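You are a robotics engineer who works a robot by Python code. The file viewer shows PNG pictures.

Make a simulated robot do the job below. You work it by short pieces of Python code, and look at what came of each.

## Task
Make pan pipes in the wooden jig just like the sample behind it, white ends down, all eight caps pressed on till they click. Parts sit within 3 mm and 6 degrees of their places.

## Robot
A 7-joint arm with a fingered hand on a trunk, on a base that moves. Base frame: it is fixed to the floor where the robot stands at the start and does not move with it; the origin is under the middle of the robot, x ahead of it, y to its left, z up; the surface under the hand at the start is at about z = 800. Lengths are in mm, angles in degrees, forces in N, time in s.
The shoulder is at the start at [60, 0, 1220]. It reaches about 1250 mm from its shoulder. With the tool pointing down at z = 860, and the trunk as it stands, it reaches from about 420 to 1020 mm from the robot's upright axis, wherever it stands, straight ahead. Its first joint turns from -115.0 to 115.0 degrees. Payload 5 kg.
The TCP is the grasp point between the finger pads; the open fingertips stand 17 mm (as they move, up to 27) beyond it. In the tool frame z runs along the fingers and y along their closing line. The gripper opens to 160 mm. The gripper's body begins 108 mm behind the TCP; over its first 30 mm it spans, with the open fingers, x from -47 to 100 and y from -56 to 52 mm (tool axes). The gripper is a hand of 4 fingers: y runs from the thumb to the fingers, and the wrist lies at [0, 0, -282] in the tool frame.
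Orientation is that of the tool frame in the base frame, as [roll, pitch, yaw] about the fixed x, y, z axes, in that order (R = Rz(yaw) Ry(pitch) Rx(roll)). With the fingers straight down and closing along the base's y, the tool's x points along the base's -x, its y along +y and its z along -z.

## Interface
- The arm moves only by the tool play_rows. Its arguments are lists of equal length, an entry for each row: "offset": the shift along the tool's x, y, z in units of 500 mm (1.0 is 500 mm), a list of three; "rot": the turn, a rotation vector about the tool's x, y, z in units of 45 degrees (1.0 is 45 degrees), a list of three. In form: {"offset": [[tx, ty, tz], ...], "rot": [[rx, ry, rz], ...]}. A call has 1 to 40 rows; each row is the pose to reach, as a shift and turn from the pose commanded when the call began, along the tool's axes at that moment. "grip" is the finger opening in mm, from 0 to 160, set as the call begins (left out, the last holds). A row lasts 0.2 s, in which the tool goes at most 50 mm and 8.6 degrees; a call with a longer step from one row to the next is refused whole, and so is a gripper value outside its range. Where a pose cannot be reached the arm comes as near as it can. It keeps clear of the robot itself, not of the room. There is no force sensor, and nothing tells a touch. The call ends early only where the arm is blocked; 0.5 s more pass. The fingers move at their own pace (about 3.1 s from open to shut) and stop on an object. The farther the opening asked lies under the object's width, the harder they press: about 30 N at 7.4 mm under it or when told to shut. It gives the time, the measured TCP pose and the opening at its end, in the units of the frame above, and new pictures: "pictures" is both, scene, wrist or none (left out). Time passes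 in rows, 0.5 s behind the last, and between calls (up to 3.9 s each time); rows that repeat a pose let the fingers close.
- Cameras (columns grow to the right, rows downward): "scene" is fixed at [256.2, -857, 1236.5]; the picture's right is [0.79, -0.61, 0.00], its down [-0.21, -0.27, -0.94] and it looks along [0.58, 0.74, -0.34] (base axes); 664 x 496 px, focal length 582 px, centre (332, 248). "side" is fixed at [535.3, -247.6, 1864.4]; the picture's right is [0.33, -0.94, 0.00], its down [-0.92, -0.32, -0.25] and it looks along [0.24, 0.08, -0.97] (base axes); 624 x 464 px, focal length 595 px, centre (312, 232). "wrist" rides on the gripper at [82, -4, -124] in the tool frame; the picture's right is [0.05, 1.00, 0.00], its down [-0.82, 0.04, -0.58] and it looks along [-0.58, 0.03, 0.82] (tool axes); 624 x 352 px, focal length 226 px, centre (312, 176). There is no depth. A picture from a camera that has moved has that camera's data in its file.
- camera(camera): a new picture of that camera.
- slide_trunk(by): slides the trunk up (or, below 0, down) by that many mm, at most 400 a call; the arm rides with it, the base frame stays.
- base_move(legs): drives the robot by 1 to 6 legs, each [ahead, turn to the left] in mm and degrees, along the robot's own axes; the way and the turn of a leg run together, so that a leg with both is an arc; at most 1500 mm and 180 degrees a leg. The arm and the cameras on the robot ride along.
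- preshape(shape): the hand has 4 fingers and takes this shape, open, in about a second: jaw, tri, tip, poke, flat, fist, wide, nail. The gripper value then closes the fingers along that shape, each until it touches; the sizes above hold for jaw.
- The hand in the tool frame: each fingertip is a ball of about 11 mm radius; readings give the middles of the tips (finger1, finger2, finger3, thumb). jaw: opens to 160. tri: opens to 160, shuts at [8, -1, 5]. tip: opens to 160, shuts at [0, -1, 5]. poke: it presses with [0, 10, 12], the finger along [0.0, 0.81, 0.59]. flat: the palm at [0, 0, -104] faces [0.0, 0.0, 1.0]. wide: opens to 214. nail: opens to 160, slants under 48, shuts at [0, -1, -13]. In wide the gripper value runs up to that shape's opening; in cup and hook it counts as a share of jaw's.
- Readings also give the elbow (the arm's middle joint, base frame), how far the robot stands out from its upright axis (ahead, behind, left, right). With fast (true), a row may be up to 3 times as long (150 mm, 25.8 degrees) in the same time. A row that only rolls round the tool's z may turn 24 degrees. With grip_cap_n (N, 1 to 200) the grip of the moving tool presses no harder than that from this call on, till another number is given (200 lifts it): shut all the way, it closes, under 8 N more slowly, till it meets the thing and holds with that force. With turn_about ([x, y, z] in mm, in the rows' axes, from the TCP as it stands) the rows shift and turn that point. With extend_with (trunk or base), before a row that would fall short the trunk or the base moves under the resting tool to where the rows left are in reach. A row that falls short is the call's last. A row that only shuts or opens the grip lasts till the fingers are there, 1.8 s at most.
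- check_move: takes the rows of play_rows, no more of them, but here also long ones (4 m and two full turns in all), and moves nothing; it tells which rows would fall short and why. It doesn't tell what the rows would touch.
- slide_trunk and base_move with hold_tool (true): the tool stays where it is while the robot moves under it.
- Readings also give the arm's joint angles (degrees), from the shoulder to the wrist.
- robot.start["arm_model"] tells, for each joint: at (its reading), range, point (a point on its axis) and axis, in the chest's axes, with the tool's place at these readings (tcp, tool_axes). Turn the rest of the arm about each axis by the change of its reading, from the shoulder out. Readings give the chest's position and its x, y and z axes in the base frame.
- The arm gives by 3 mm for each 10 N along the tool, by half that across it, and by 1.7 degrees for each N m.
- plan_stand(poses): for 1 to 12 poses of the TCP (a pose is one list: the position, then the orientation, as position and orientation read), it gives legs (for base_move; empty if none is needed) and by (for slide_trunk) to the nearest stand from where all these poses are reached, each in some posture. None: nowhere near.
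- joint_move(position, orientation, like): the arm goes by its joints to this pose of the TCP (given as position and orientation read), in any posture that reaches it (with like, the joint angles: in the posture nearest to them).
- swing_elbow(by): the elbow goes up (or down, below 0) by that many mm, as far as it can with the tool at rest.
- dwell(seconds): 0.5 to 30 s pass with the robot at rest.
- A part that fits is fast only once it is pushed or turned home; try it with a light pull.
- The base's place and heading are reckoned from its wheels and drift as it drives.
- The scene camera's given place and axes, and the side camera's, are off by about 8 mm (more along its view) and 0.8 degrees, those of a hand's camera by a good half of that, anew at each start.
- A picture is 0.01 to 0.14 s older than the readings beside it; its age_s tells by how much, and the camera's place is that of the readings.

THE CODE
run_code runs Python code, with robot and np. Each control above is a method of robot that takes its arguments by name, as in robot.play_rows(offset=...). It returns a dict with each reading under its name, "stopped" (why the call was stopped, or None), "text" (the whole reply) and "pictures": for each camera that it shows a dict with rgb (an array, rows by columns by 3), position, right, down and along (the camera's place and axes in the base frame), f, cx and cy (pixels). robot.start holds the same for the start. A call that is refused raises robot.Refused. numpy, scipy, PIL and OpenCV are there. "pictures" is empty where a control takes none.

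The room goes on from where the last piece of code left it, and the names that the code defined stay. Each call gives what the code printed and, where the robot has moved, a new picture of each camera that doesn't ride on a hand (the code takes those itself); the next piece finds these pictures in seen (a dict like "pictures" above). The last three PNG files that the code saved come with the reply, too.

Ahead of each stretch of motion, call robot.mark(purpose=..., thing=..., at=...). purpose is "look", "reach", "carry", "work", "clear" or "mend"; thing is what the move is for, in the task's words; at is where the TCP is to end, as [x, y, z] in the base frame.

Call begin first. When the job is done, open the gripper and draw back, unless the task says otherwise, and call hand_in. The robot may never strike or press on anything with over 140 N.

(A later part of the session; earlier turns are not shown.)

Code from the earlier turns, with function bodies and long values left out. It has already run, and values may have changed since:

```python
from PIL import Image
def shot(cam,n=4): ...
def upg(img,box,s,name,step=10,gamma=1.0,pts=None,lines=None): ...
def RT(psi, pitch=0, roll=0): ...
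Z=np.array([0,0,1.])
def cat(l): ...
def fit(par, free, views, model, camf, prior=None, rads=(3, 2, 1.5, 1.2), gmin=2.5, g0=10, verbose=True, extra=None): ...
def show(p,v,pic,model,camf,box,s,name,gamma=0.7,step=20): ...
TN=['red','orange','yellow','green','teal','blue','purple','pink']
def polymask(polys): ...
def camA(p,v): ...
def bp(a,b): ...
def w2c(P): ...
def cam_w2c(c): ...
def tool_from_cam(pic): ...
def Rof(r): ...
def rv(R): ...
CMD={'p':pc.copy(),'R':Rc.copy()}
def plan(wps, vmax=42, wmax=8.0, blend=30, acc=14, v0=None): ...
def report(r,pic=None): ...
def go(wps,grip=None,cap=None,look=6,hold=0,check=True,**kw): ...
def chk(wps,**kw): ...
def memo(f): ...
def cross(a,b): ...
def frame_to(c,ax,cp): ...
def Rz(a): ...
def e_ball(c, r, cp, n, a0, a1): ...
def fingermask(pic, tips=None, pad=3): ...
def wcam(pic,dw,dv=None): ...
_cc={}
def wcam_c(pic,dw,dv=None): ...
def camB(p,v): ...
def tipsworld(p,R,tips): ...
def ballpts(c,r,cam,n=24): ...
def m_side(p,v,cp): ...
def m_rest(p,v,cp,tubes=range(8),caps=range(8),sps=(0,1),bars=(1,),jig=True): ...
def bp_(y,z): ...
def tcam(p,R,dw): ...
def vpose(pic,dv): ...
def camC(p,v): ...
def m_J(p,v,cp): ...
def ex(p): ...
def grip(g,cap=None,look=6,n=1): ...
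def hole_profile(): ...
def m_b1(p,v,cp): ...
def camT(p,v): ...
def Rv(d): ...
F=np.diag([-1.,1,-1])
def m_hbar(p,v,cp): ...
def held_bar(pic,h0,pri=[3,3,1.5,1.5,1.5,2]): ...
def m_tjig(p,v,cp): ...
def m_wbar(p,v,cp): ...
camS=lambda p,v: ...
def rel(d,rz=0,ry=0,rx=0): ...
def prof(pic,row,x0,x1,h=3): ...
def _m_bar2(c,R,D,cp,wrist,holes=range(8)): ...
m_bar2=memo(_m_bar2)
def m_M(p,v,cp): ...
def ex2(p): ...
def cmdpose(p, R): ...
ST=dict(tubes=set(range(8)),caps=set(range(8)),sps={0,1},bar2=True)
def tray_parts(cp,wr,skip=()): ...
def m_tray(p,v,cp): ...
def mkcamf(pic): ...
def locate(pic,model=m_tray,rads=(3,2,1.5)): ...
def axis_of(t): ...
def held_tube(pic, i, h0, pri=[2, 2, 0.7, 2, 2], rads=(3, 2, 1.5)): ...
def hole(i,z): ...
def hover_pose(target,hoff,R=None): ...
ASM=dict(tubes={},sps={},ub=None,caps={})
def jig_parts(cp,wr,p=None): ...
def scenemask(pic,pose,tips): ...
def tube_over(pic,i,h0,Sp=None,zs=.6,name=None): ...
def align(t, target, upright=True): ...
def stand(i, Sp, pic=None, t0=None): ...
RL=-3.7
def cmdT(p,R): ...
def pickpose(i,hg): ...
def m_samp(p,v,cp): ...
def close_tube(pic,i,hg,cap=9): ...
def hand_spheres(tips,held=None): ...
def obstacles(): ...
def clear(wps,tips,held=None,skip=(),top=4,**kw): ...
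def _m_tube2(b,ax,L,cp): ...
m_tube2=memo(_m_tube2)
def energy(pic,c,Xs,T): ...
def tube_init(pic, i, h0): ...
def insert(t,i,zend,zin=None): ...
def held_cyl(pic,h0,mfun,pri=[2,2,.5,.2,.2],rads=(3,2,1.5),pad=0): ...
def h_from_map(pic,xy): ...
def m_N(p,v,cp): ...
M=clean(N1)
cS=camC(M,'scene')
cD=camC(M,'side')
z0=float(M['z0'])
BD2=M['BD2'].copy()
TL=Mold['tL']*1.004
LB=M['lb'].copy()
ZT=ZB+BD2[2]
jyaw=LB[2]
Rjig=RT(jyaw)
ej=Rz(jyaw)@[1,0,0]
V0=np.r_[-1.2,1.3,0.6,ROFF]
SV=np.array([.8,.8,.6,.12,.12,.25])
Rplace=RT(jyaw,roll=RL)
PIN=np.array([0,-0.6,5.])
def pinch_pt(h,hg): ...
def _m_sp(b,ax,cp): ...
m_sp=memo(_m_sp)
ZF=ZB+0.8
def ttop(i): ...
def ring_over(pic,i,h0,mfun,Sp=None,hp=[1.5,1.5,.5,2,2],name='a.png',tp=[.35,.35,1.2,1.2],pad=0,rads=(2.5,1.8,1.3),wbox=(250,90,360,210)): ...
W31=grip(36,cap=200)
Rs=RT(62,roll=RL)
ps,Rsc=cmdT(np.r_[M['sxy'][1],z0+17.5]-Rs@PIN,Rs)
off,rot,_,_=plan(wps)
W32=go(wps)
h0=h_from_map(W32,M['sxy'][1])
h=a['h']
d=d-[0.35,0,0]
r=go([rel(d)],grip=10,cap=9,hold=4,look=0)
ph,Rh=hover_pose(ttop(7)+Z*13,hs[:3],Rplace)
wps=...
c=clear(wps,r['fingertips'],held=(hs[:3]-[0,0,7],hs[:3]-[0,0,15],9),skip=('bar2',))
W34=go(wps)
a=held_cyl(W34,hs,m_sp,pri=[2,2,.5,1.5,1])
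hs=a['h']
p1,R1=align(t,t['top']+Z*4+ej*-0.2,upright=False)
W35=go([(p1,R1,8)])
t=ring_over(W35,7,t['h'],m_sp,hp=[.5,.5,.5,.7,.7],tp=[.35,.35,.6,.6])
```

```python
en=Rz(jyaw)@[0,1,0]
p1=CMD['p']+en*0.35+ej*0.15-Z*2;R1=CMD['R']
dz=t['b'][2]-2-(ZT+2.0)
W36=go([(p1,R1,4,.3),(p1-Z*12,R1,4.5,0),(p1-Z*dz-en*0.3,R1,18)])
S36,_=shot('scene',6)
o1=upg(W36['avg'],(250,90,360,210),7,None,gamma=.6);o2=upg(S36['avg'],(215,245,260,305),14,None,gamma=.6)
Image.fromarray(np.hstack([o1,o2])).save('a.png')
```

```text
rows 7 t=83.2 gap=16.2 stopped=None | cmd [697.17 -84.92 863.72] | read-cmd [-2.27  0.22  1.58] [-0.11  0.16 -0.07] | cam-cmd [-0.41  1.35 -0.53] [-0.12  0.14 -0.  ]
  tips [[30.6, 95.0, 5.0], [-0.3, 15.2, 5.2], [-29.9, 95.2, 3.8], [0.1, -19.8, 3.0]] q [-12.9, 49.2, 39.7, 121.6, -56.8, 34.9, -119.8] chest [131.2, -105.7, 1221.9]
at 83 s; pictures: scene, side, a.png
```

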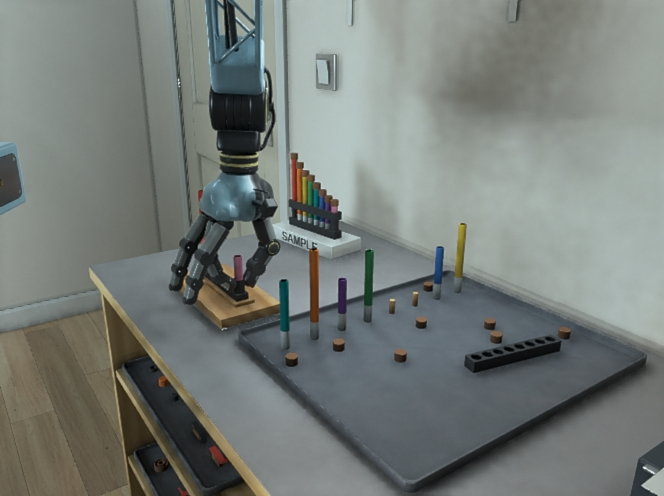

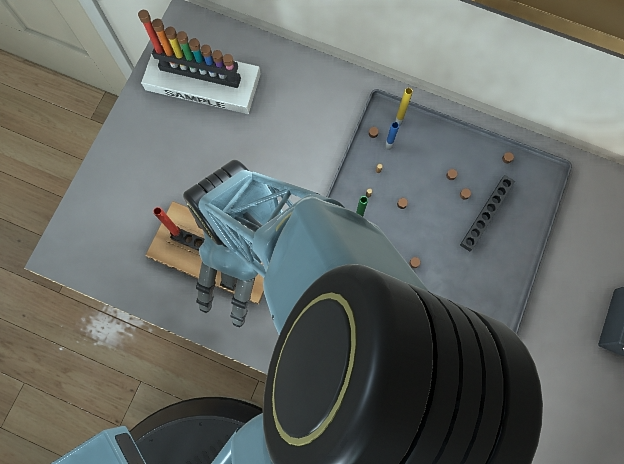

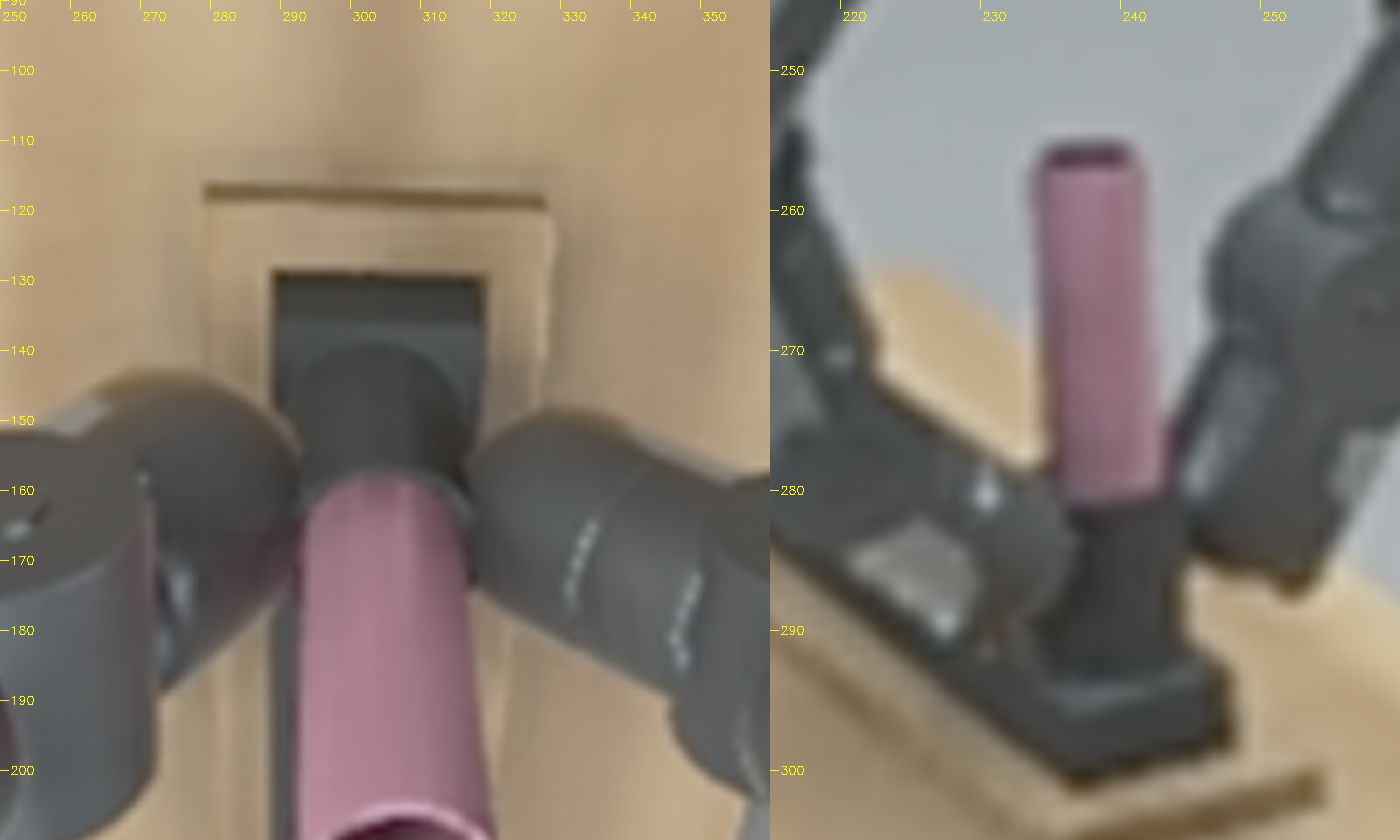

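```python
robot.mark(purpose='clear',thing='second spacer',at=[700,-100,1005])
W37=grip(36,cap=200,look=0)
ASM['sps'][7]=hole(7,0)[:2]
W38=go([(CMD['p']+Z*70,CMD['R'],30,20),([705,-110,1005],Rjig)])
b2=M['bar'][1];pb_,Rb2=cmdT([b2[0],b2[1],z0+60],RT(b2[2]))
robot.mark(purpose='reach',thing='upper bar',at=[b2[0],b2[1],z0+20])
r=robot.preshape(shape='jaw');print(r['fingertips'])
wps=[([790,-300,1005],RT(35),None,70),(pb_+Z*50,Rb2,34,30),(pb_,Rb2,20)]
c=clear(wps,r['fingertips'],top=6,vmax=34,wmax=6.5)
assert c>5
W39=go(wps,grip=34,vmax=34,wmax=6.5)
a=locate(W39)
show(a,'w',W39,m_tray,mkcamf(W39),(150,0,500,300),3.5,'a.png',gamma=.5)
```

```text
t=84.9 gap=37.5 stopped=None | cmd [697.17 -84.92 863.72] | read-cmd [-2.27  0.12  1.78] [-0.12  0.06 -0.07]
  tips [[30.0, 123.2, -13.4], [-0.3, 27.7, 6.7], [-29.8, 123.1, -12.4], [0.5, -31.2, 4.2]] q [-12.9, 49.1, 39.7, 121.6, -56.8, 34.9, -119.8] chest [131.2, -105.7, 1221.8]
rows 7 t=86.8 gap=37.6 stopped=None | cmd [ 705. -110. 1005.] | read-cmd [0.2 1.5 3.2] [0.01 0.1  0.03] | cam-cmd [0.36 1.58 0.94] [ 0.03 -0.    0.12]
  tips [[29.7, 122.5, -11.4], [-0.3, 27.7, 6.7], [-30.3, 124.0, -13.9], [0.5, -31.2, 4.2]] q [0.6, 36.5, 54.1, 123.3, -44.9, 42.9, -131.1] chest [130.8, -105.7, 1220.7]
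[[31.1, 89.8, 8.9], [-0.4, 89.2, 7.5], [-30.6, 90.9, 6.6], [-0.3, -89.1, 5.9]]
rows 20 [('tray orange', (23.2, 'f1', 10.25)), ('tray green', (28.8, 'f3', 11.75)), ('cap5', (29.8, 'f3', 20.0)), ('cap6', (42.1, 'f2', 20.0)), ('cap3', (56.1, 'f1', 20.0)), ('tray blue', (67.6, 'f3', 20.0))]
rows 20 t=92.2 gap=33.7 stopped=None | cmd [ 924.92 -466.58  866.31] | read-cmd [-1.72  1.48  1.59] [ 0.09  0.14 -0.06] | cam-cmd [-0.87  1.11 -0.07] [0.12 0.11 0.07]
  tips [[29.9, 27.1, 6.4], [0.3, 27.6, 6.5], [-29.8, 26.8, 5.4], [0.5, -28.4, 3.9]] q [-2.4, 61.8, 23.9, 74.7, -27.9, 49.3, -80.0] chest [130.7, -105.7, 1220.7]
{'w': (262, 0.22)}
true-cmd [-1.44  0.77  1.11  0.18  0.19  0.06] [0.07 0.06 0.12 0.04 0.06 0.02]
at 92 s; pictures: scene, side, a.png
```

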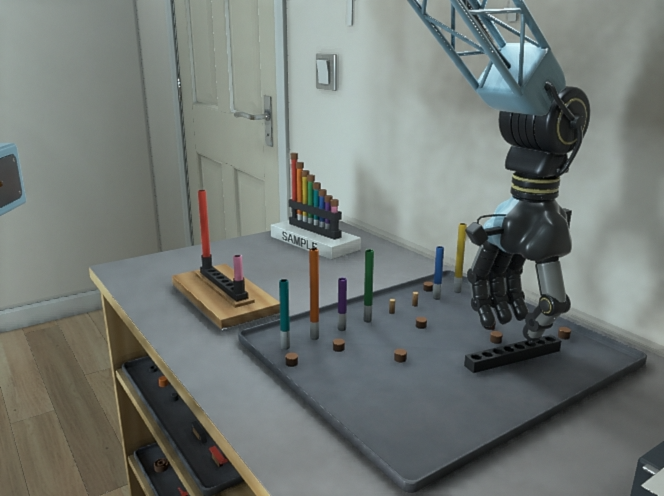

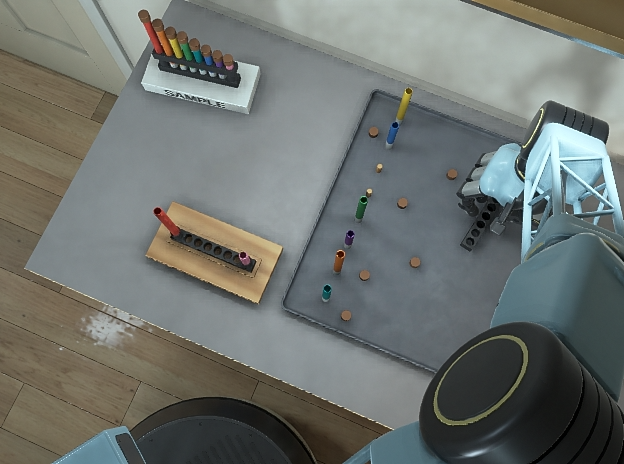

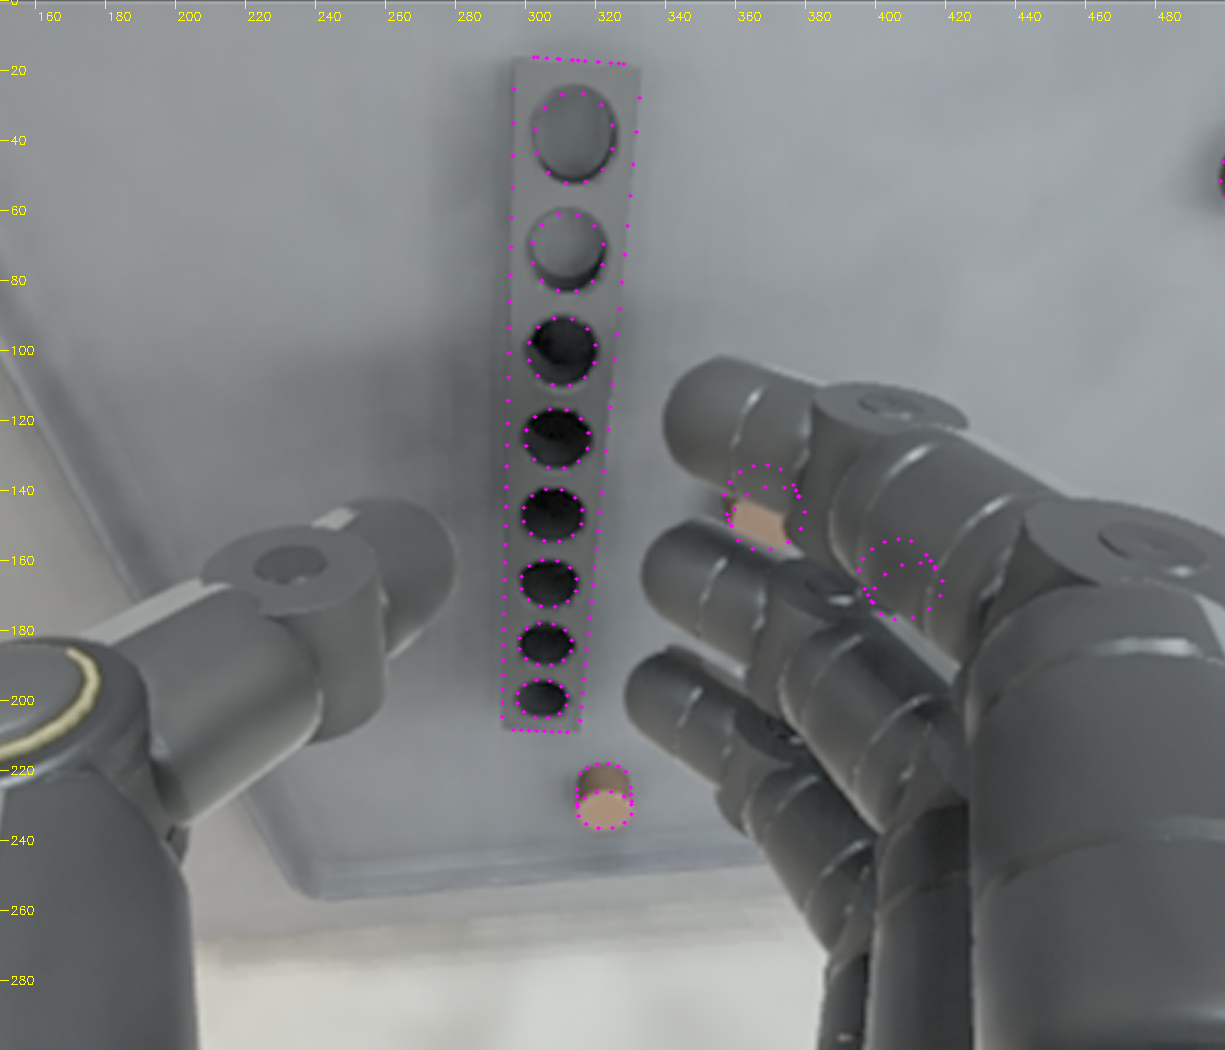

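```python
p,R=W39['pose'];hb=R.T@(np.r_[b2[:2],z0]-p);print(hb,rv(R.T@RT(b2[2])))
Rt=RT(b2[2]);tgt=np.r_[b2[:2],z0+20.3]+Rt@[5,-3.3,0]
p1=CMD['p']+(tgt-p)+Z*0.6;R1=Rt@R.T@CMD['R']
W40=go([(p1+Z*24,R1,16,4),(p1,R1,10)])
a=locate(W40);p,R=W40['pose'];hb=R.T@(np.r_[b2[:2],z0]-p);print(hb,rv(R.T@RT(b2[2])))
show(a,'w',W40,m_tray,mkcamf(W40),(200,0,480,280),4,'a.png',gamma=.5)
```

```text
[ 0.04  0.44 60.81] [ 0.07 -0.07  0.06]
rows 5 t=93.6 gap=33.7 stopped=None | cmd [ 919.24 -467.83  826.39] | read-cmd [-2.24  1.13  0.01] [ 0.18  0.19 -0.  ] | cam-cmd [-1.27  2.17 -1.61] [0.24 0.11 0.15]
  tips [[29.9, 27.1, 6.4], [0.3, 27.6, 6.5], [-29.8, 26.8, 5.4], [0.5, -28.4, 3.9]] q [-2.6, 64.4, 22.8, 74.9, -28.8, 46.4, -79.7] chest [130.5, -105.6, 1220.7]
{'w': (236, 0.24)}
true-cmd [-2.14  0.99  1.28  0.27  0.2   0.14] [0.05 0.03 0.08 0.03 0.04 0.02]
[-5.76  3.25 21.07] [ 0.08 -0.03  0.08]
at 94 s; pictures: scene, side, a.png
```

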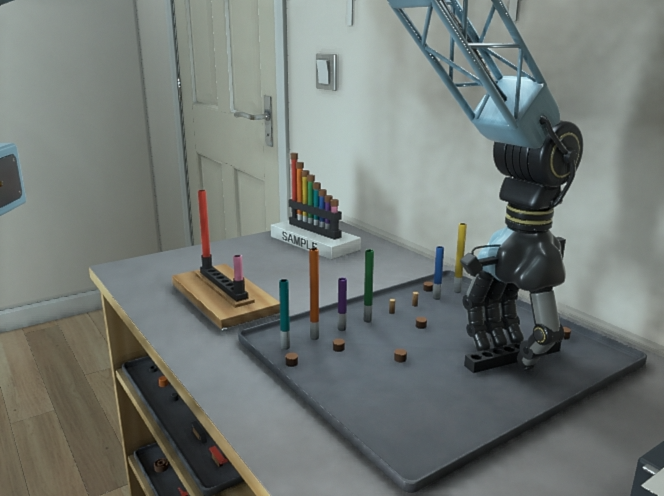

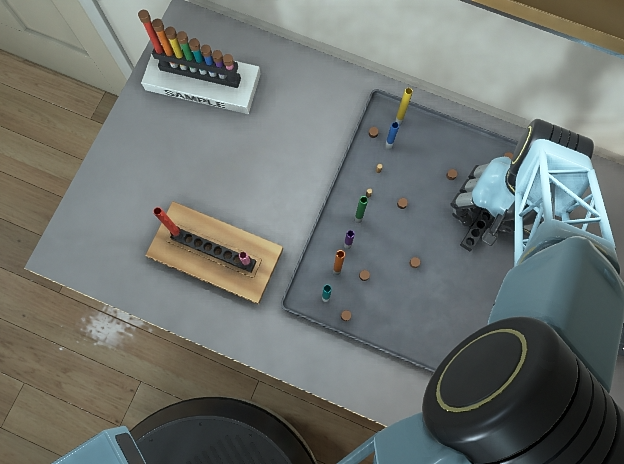

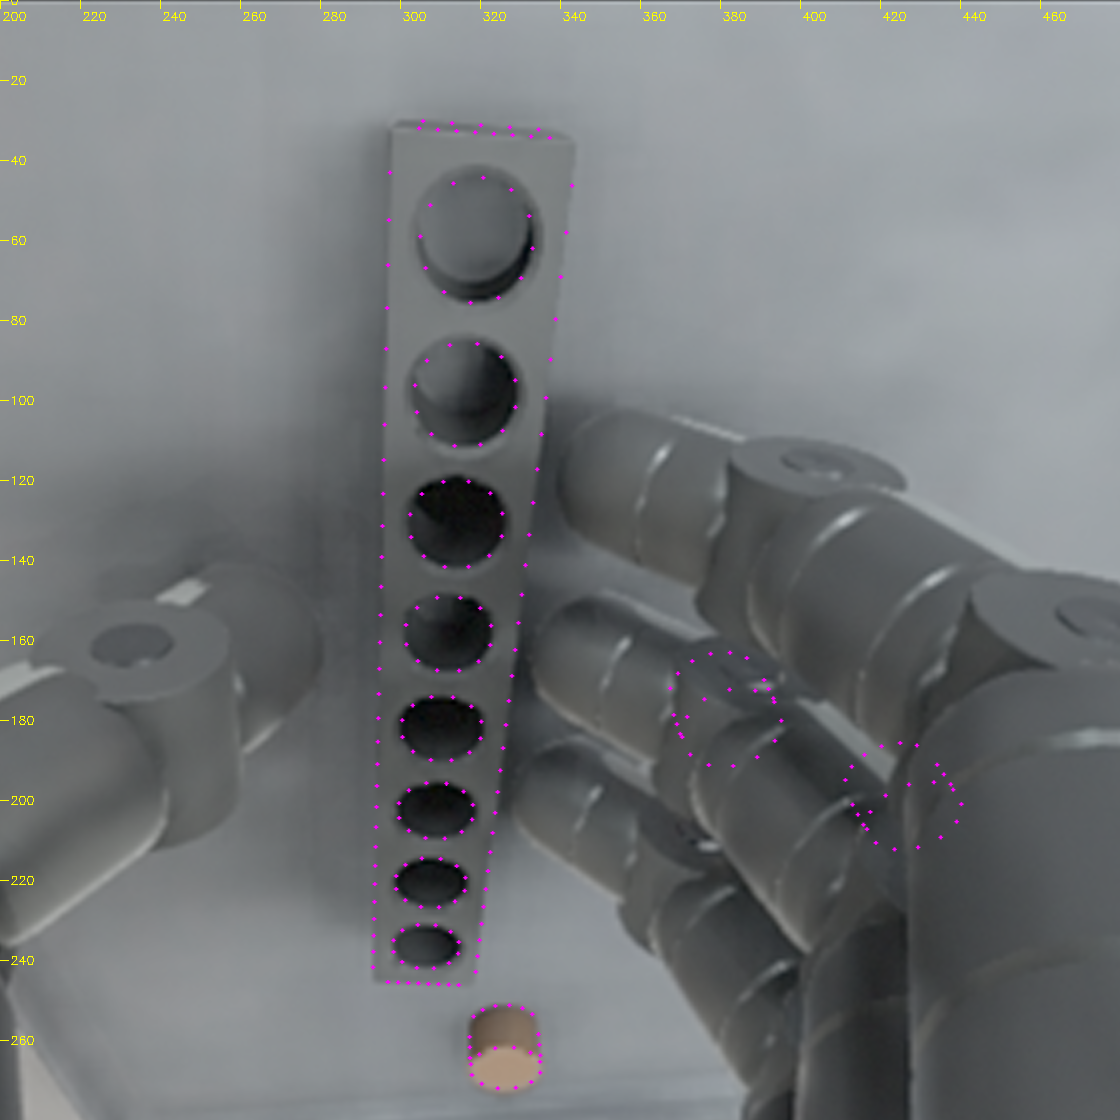

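```python
W41=go([rel([0,3.1,1.7])],grip=12,cap=12,hold=3)
def _mb(h,cp): return m_bar2(h[:3],Rv(h[3:])@F,BD2,cp,True)
def m_hbar(p,v,cp):
    l,s=_mb(p['h'],cp);return (*cat(l),s)
a=held_bar(W41,np.array([-5.7,0,19.3,0,0,0.3]));hb=a['h']
show(a,'w',W41,m_hbar,camT,(200,0,440,260),4,'a.png',gamma=.5)
S41,_=shot('scene',10);D41,_=shot('side',10)
def refit_tubes(idx,views,pic=None,tp=[.35,.35,1.5,1.5]):
    old={i:ASM['tubes'].pop(i) for i in idx};p0={'t%d'%i:old[i] for i in idx};fr=list(p0);pr={'t%d'%i:(np.r_[hole(i,0)[:2],0,0],tp) for i in idx}
    p0['v']=V0;cf=lambda p,v:cS if v[0]=='s' else cD
    if pic is not None: pic['mask']=fingermask(pic,pad=2);_cc.clear();views={**views,'w':pic};fr.append('v');pr['v']=(V0,SV);cf=mkcamf(pic)
    def mod(p,v,cp):
        l,s=jig_parts(cp,v[0]=='w',p)
        for i in idx:
            t=p['t%d'%i];l1,s1=m_tube2(np.r_[t[:2],ZF],axis_of(t[2:]),TL[i],cp);l=l+l1;s=s+s1
        return (*cat(l),s)
    try:
        a=fit(p0,fr,views,mod,cf,pr,rads=(2,1.5,1.2));old={i:a['t%d'%i] for i in idx}
        a['_img']={v:show(a,v,views[v],mod,cf,b,s,None) for v,b,s in[('s',(180,180,265,310),7),('d',(145,195,275,285),7),('w',(240,40,380,300),3.5)] if v in views}
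    finally: ASM['tubes'].update(old)
    for i in idx: print(TN[i],'top rel hole',(Rz(jyaw).T@(ttop(i)-hole(i,0)))[:2],'foot',(Rz(jyaw).T@np.r_[ASM['tubes'][i][:2]-hole(i,0)[:2],0])[:2])
    return a
a=refit_tubes([0,7],{'s':S41,'d':D41})
a=refit_tubes([0,7],{'s':S41,'d':D41},W38)
Image.fromarray(np.hstack([a['_img']['s'],a['_img']['w']])).save('b.png');Image.fromarray(a['_img']['d']).save('c.png')
```

```text
rows 4 t=94.8 gap=19.9 stopped=None | cmd [ 920.11 -464.86  824.69] | read-cmd [-2.01  0.76  1.31] [ 0.18  0.19 -0.  ] | cam-cmd [-1.24  1.76  0.39] [0.27 0.11 0.15]
  tips [[30.3, 19.6, 6.1], [0.1, 19.6, 6.6], [-29.2, 19.9, 5.7], [0.0, -21.1, 3.6]] q [-2.9, 64.5, 22.8, 74.8, -28.8, 46.3, -79.4] chest [130.6, -105.7, 1220.7]
{'w': (159, 0.22)}
held bar [-5.43  0.05 18.97  2.01 -0.11 -0.05] [0.07 0.25 0.12 0.87 0.12 0.04]
{'s': (314, 0.22), 'd': (344, 0.19)}
red top rel hole [-0.37 -0.12] foot [0.09 0.18]
pink top rel hole [0.4 0.6] foot [-0.1 -0. ]
{'s': (315, 0.22), 'd': (344, 0.19), 'w': (356, 0.22)}
red top rel hole [-0.32 -0.1 ] foot [-0.09  0.34]
pink top rel hole [0.49 0.48] foot [-0.1  -0.09]
at 95 s; pictures: scene, side, a.png, b.png, c.png
```

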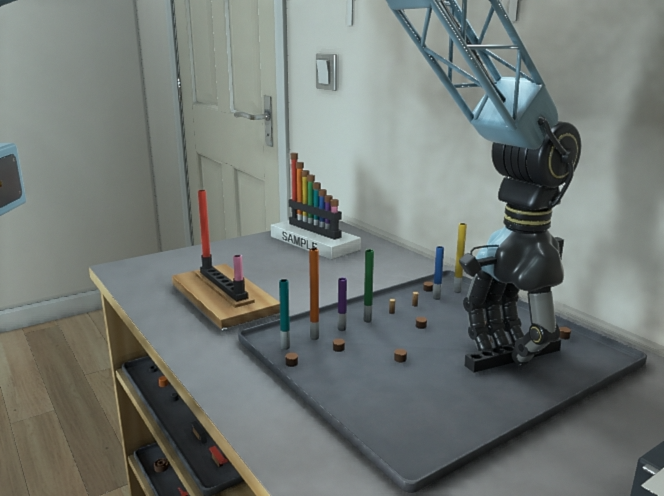

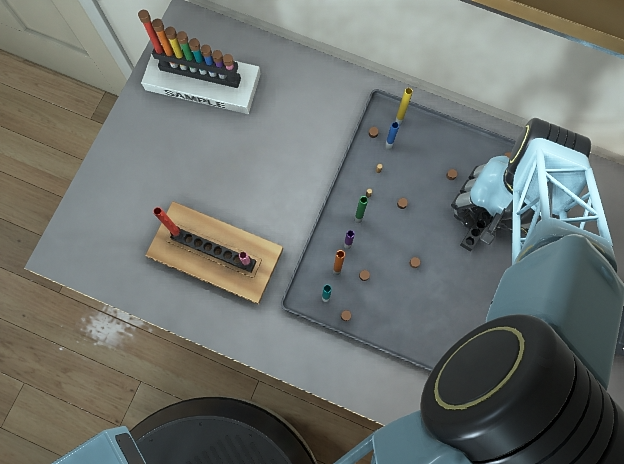

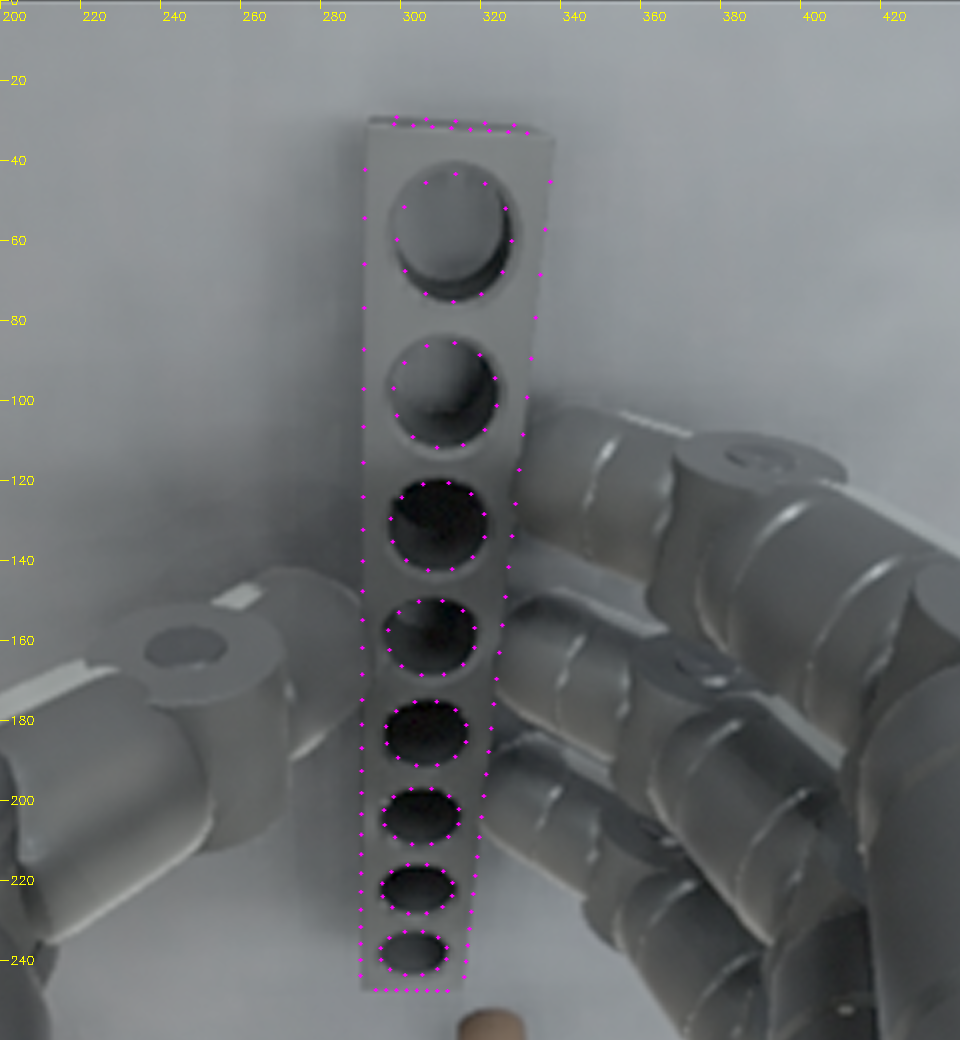

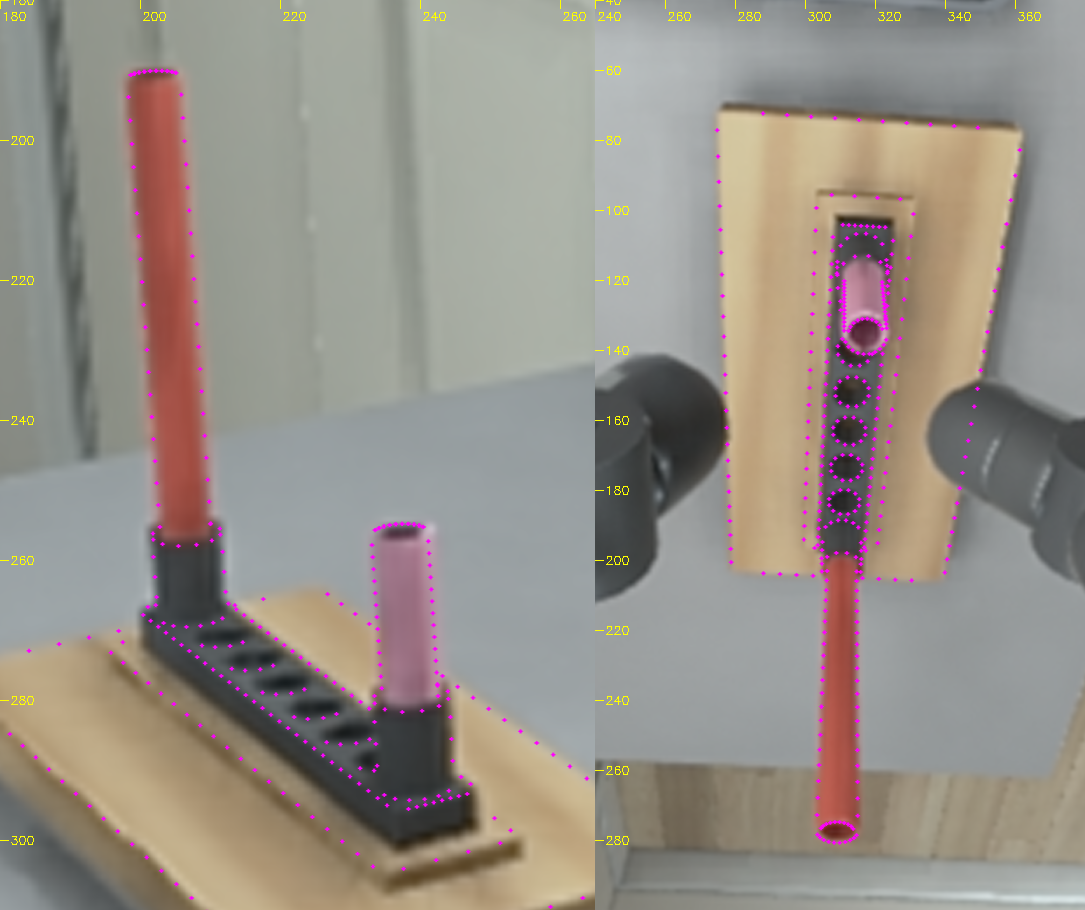

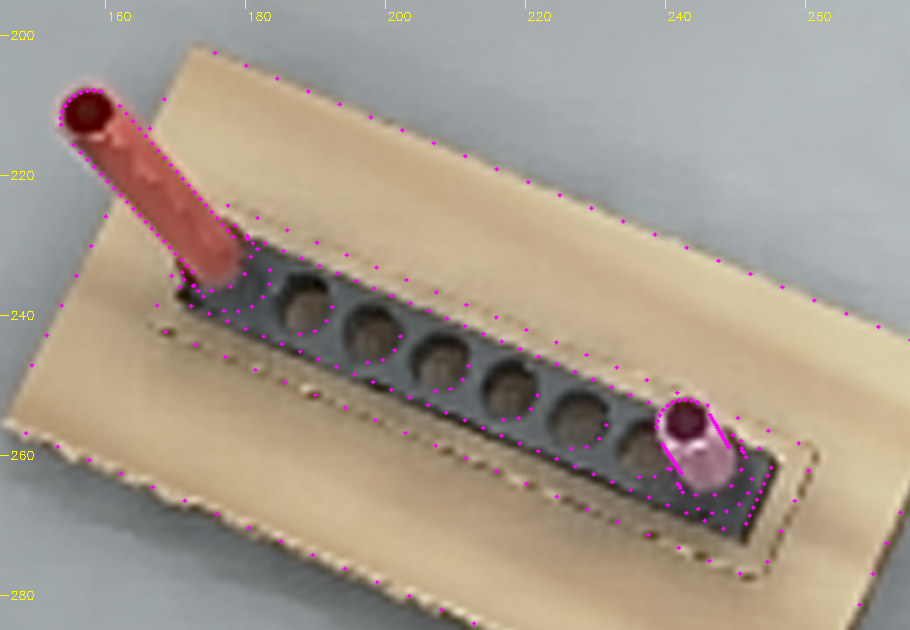

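```python
ST['bar2']=False
cen=np.r_[LB[:2],ttop(0)[2]+7]
ph,Rh=hover_pose(cen,hb[:3],Rjig)
wps=[(CMD['p']+Z*55,CMD['R'],22,25),([820,-370,1000],RT(10),None,70),([712,-110,1035],RT(72),None,60),(ph+Z*14,Rh,28,10),(ph,Rh,10)]
c=clear(wps,W41['r']['fingertips'],held=(hb[:3]+[70,0,-8],hb[:3]+[-70,0,-8],13),top=6);chk(wps)
robot.mark(purpose='carry',thing='upper bar',at=list(ph-Z*128))
W42=go(wps)
a=held_bar(W42,hb*[1,1,1,0,1,1]);hb=a['h']
def bar_over(pic,h0,idx=(0,7),name='a.png',hp=[1,1,.6,1,.7,.7]):
    pic['mask']=fingermask(pic,pad=1);_cc.clear();Sp,_=shot('scene',8);pic['S']=Sp;Sp['mask']=scenemask(Sp,vpose(pic,V0),pic['r']['fingertips'])
    def mod(p,v,cp):
        P_,R=vpose(pic,p['v']);h=p['h'];l,s=jig_parts(cp,v[0]=='w',p)
        l2,s2=m_bar2(P_+R@h[:3],R@Rv(h[3:])@F,BD2,cp,v[0]=='w');return (*cat(l+l2),s+s2)
    cf=mkcamf(pic)
    a=fit({'v':V0,'h':h0},['v','h'],{'w':pic,'s':Sp},mod,cf,{'v':(V0,SV),'h':(h0,hp)},rads=(2.5,1.8,1.3))
    P_,R=vpose(pic,a['v']);h=a['h'];b=P_+R@h[:3];Rb=R@Rv(h[3:])@F;Rj=Rz(jyaw);pic['v']=a['v']
    print('true-cmd',a['v'],'held',h,'bar turn rel jig',rv(Rj.T@Rb))
    for i in idx: print(TN[i],'hole bottom rel tube top',Rj.T@(b+Rb[:,0]*BD2[3]*(3.5-i)-ttop(i)))
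    q=cS.proj(b);o1=show(a,'w',pic,mod,cf,(240,0,380,280),3.5,None);o2=show(a,'s',Sp,mod,cf,(q[0]-35,q[1]-35,q[0]+35,q[1]+35),14,None)
    Image.fromarray(np.hstack([o1,o2[:980]])).save(name)
    return dict(b=b,Rb=Rb,h=h,P=P_,R=R)
t=bar_over(W42,hb)
```

```text
rows 21 [('jig red', (-1.0, 'held', 21.0)), ('cap6', (6.9, 'f2', 0.0)), ('cap7', (28.0, 'held', 0.0)), ('cap5', (33.8, 'f3', 0.0)), ('tray orange', (41.4, 'held', 12.25)), ('tray green', (57.3, 'held', 10.25))]
21 every row is in reach
fingertips at the last pose, as now bent (base frame): [[680.0, -52.0, 1008.0], [682.0, -22.0, 1008.0], [685.0, 8.0, 1008.0], [723.0, -26.0, 1011.0]]
rows 21 t=99.5 gap=20.1 stopped=None | cmd [ 703.15  -24.86 1012.78] | read-cmd [-0.65  0.86  0.12] [ 0.19  0.13 -0.17] | cam-cmd [-0.51  2.21 -1.23] [ 0.06  0.2  -0.11]
  tips [[30.1, 19.0, 5.8], [0.1, 19.6, 6.6], [-29.2, 19.9, 5.7], [0.0, -21.1, 3.6]] q [-8.9, 36.5, 54.0, 121.8, -44.1, 43.9, -122.9] chest [130.6, -105.4, 1220.5]
{'w': (156, 0.19)}
held bar [-5.59 -0.01 19.04  1.35  0.58 -0.72] [0.07 0.21 0.12 0.77 0.1  0.04]
{'w': (209, 0.19), 's': (339, 0.25)}
true-cmd [-1.07  1.79  0.16  0.04  0.14  0.08] held [-5.55 -0.11 18.98  1.74  0.63 -0.73] bar turn rel jig [-1.74  0.68  0.81]
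red hole bottom rel tube top [0.91 0.88 5.6 ]
pink hole bottom rel tube top [ 0.11 -1.55 88.69]
at 99 s; pictures: scene, side, a.png
```

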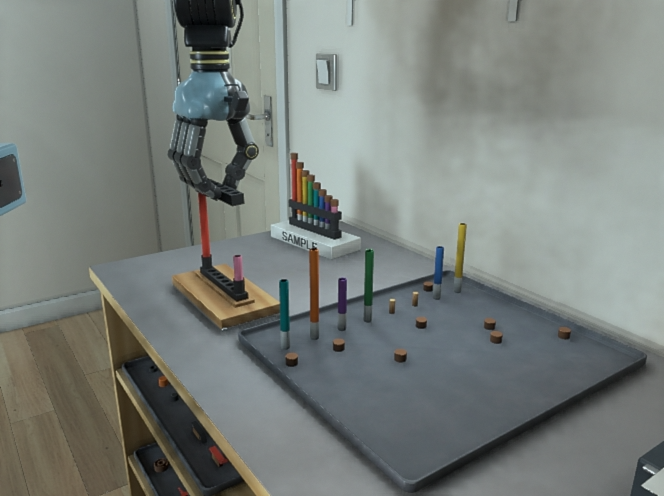

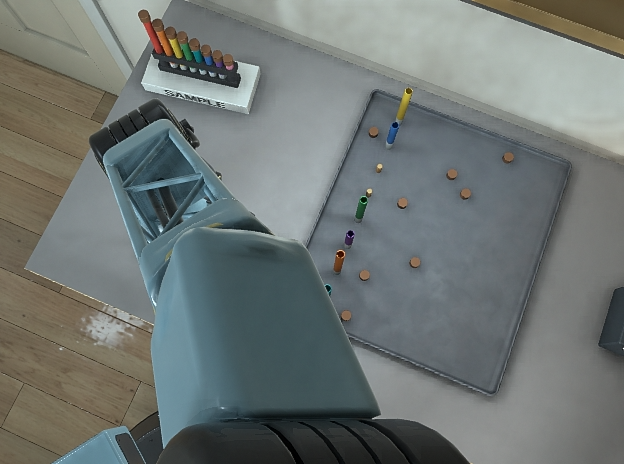

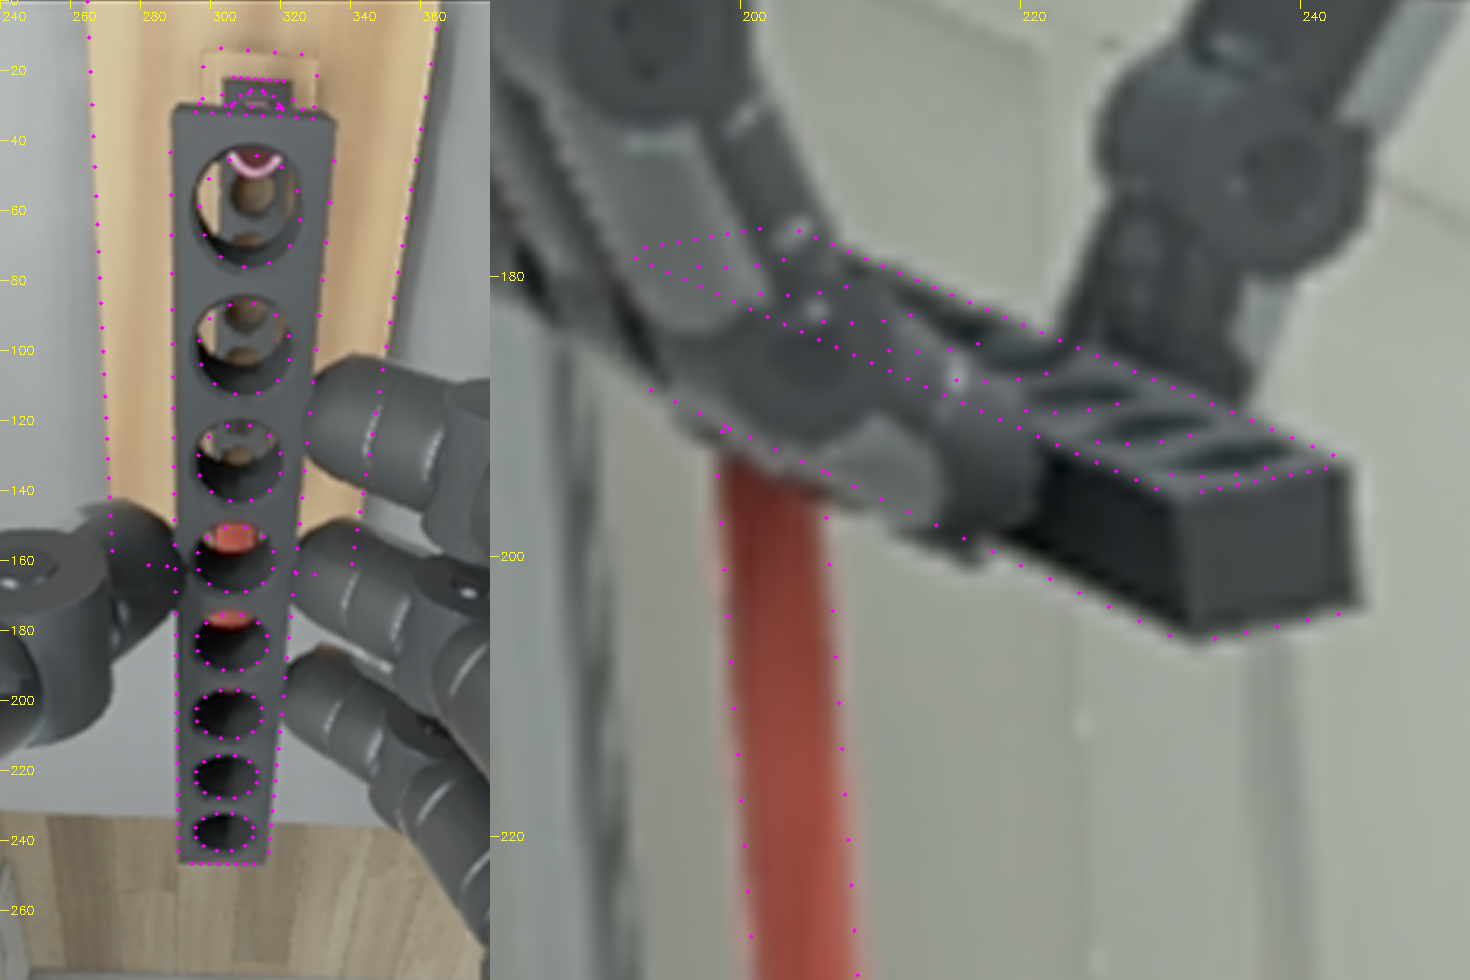

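```python
def bar_align(t,i,target,k=(0.75,1,1),yaw=0):
    Rj=Rz(jyaw);e=rv(Rj.T@t['Rb'])-[0,0,yaw];Rr=Rj@Rv(-e*np.array(k))@Rj.T
    q=t['b']+t['Rb'][:,0]*BD2[3]*(3.5-i);Pn=target+Rr@(t['P']-q)
    return CMD['p']+(Pn-t['P']),Rr@CMD['R']
p1,R1=bar_align(t,0,ttop(0)+Z*2.5,yaw=-0.2)
W43=go([(p1,R1,6)])
t=bar_over(W43,t['h'])
```

```text
rows 2 t=100.3 gap=20.1 stopped=None | cmd [ 703.11  -26.01 1008.82] | read-cmd [-1.51  2.61  1.18] [0.21 0.01 0.05] | cam-cmd [ 0.25  3.22 -0.3 ] [ 0.39 -0.02  0.12]
  tips [[30.1, 19.0, 5.8], [0.1, 19.6, 6.6], [-29.2, 19.9, 5.7], [0.0, -21.1, 3.6]] q [-8.2, 37.6, 54.3, 121.2, -43.0, 44.3, -123.5] chest [130.4, -105.3, 1220.5]
{'w': (216, 0.19), 's': (340, 0.25)}
true-cmd [-1.03  2.04  0.49  0.07  0.07  0.16] held [-5.53 -0.16 18.96  1.89  0.61 -0.73] bar turn rel jig [-0.65 -0.05 -0.12]
red hole bottom rel tube top [0.24 0.01 2.91]
pink hole bottom rel tube top [-0.58 -0.29 84.3 ]
at 100 s; pictures: scene, side, a.png
```

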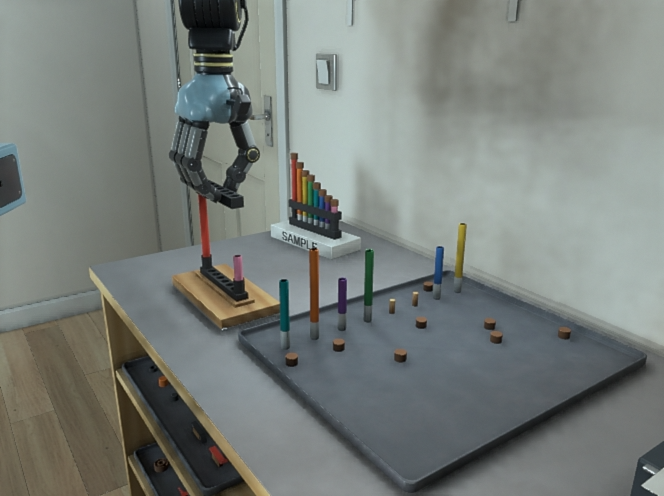

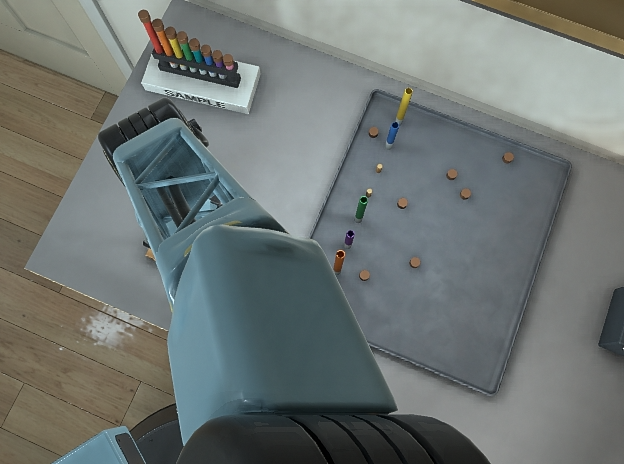

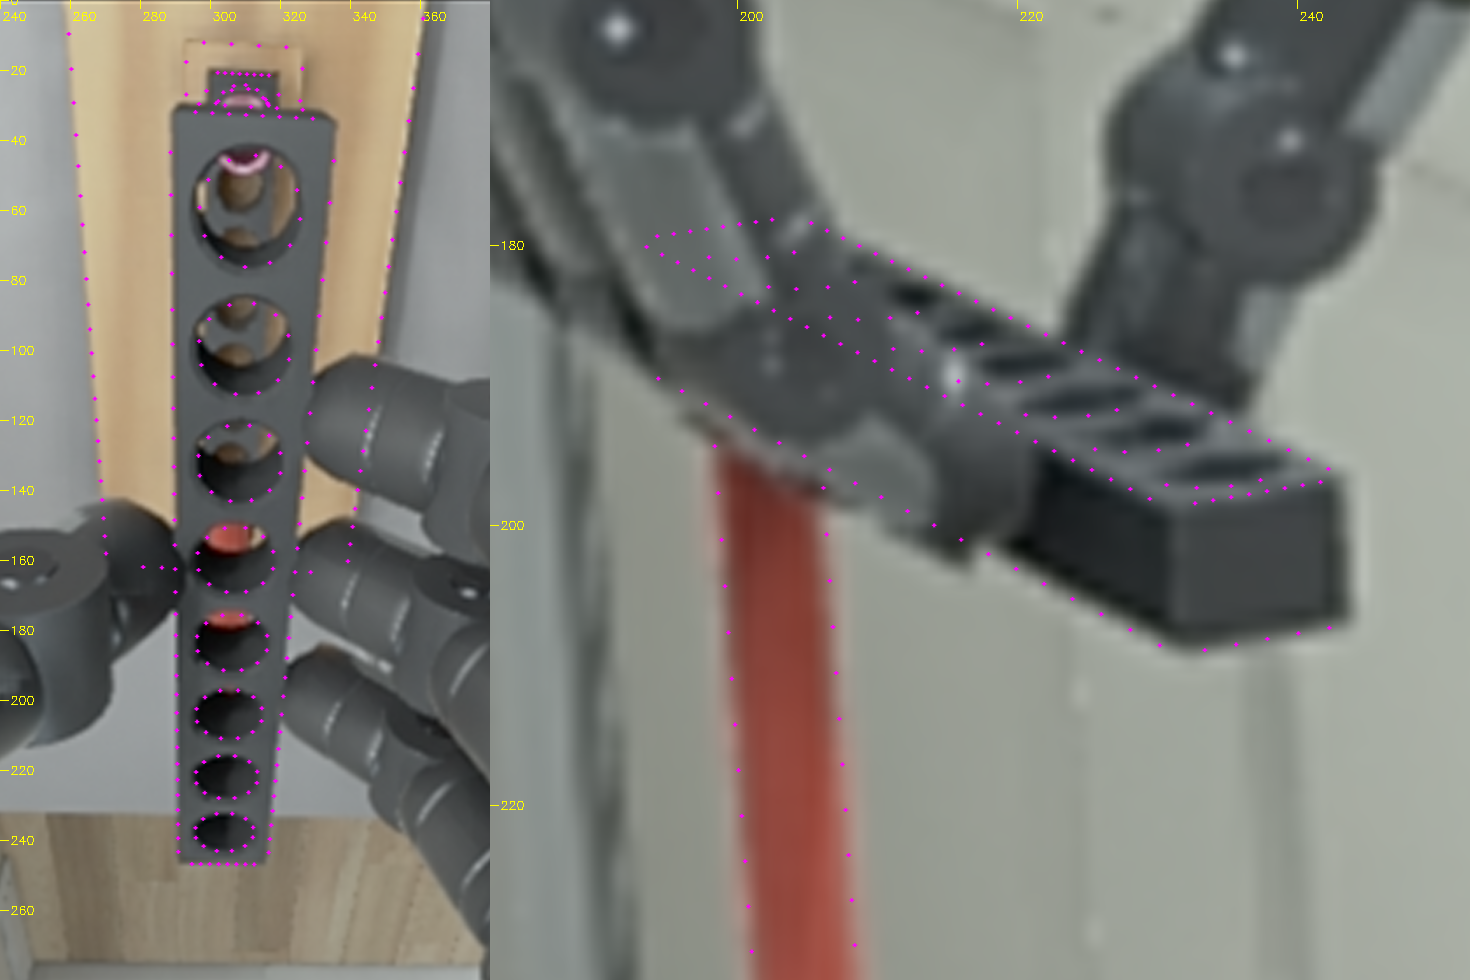

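```python
W44=go([(CMD['p']-Z*13,CMD['R'],4)])
a=held_bar(W44,t['h']);print('before',t['h'])
upg(W44['avg'],(240,0,380,280),3.5,'a.png',gamma=.6)
```

```text
rows 4 t=101.4 gap=20.1 stopped=None | cmd [703.11 -26.01 995.82] | read-cmd [-1.31  0.61  0.98] [0.21 0.01 0.05] | cam-cmd [ 1.04  3.04 -0.78] [0.41 0.03 0.11]
  tips [[30.1, 19.0, 5.8], [0.1, 19.6, 6.6], [-29.2, 19.9, 5.7], [0.0, -21.1, 3.6]] q [-9.2, 38.5, 52.9, 121.4, -44.3, 43.2, -122.6] chest [130.6, -105.7, 1220.5]
{'w': (159, 0.18)}
held bar [-5.6  -0.19 19.09  1.96  0.51 -0.71] [0.07 0.21 0.13 0.75 0.1  0.04]
before [-5.53 -0.16 18.96  1.89  0.61 -0.73]
at 101 s; pictures: scene, side, a.png
```

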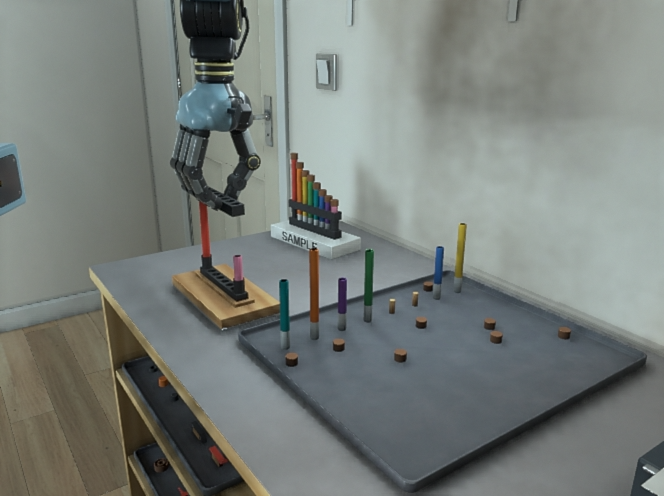

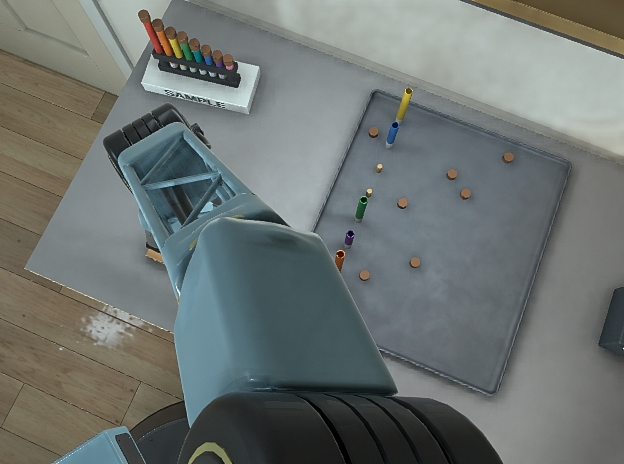

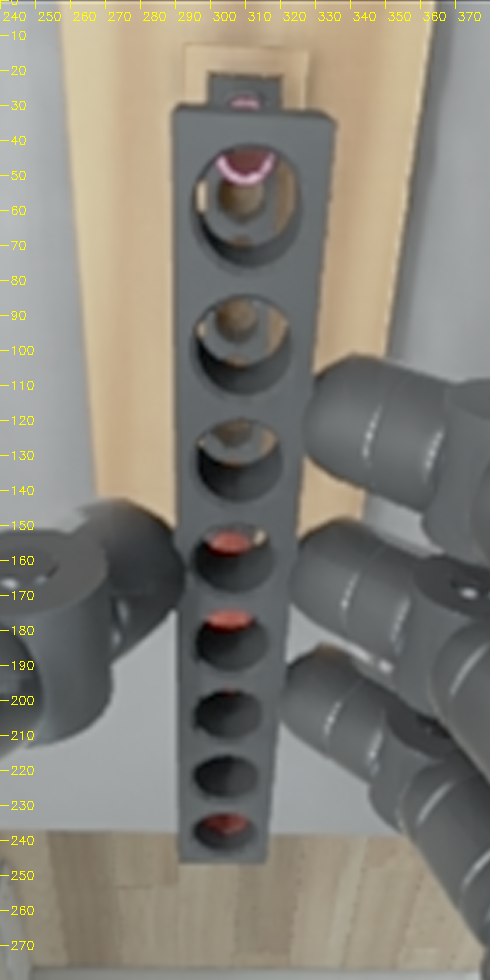

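```python
W45=go([(CMD['p']-Z*68+ej*0.3+en*0.15,CMD['R'],18)])
t=bar_over(W45,t['h'],idx=(7,))
upg(W45['avg'],(280,20,350,100),12,'b.png',gamma=.6)
```

```text
rows 5 t=102.9 gap=20.1 stopped=None | cmd [702.99 -25.7  927.82] | read-cmd [-3.89  2.9   3.18] [0.12 0.12 0.05] | cam-cmd [-1.44  3.93  0.59] [ 0.31 -0.05 -0.03]
  tips [[30.0, 20.6, 6.8], [-0.5, 19.5, 6.0], [-30.3, 19.3, 5.0], [-0.5, -20.9, 4.1]] q [-14.6, 43.5, 45.8, 122.1, -51.4, 37.5, -116.9] chest [130.4, -105.6, 1220.5]
{'w': (241, 0.2), 's': (311, 0.26)}
true-cmd [-2.51  2.1   1.55  0.08  0.22  0.07] held [-5.65 -0.25 18.74  1.18 -0.03  0.21] bar turn rel jig [ 0.21 -0.67 -1.16]
pink hole bottom rel tube top [-0.2   2.49  3.85]
at 103 s; pictures: scene, side, a.png, b.png
```

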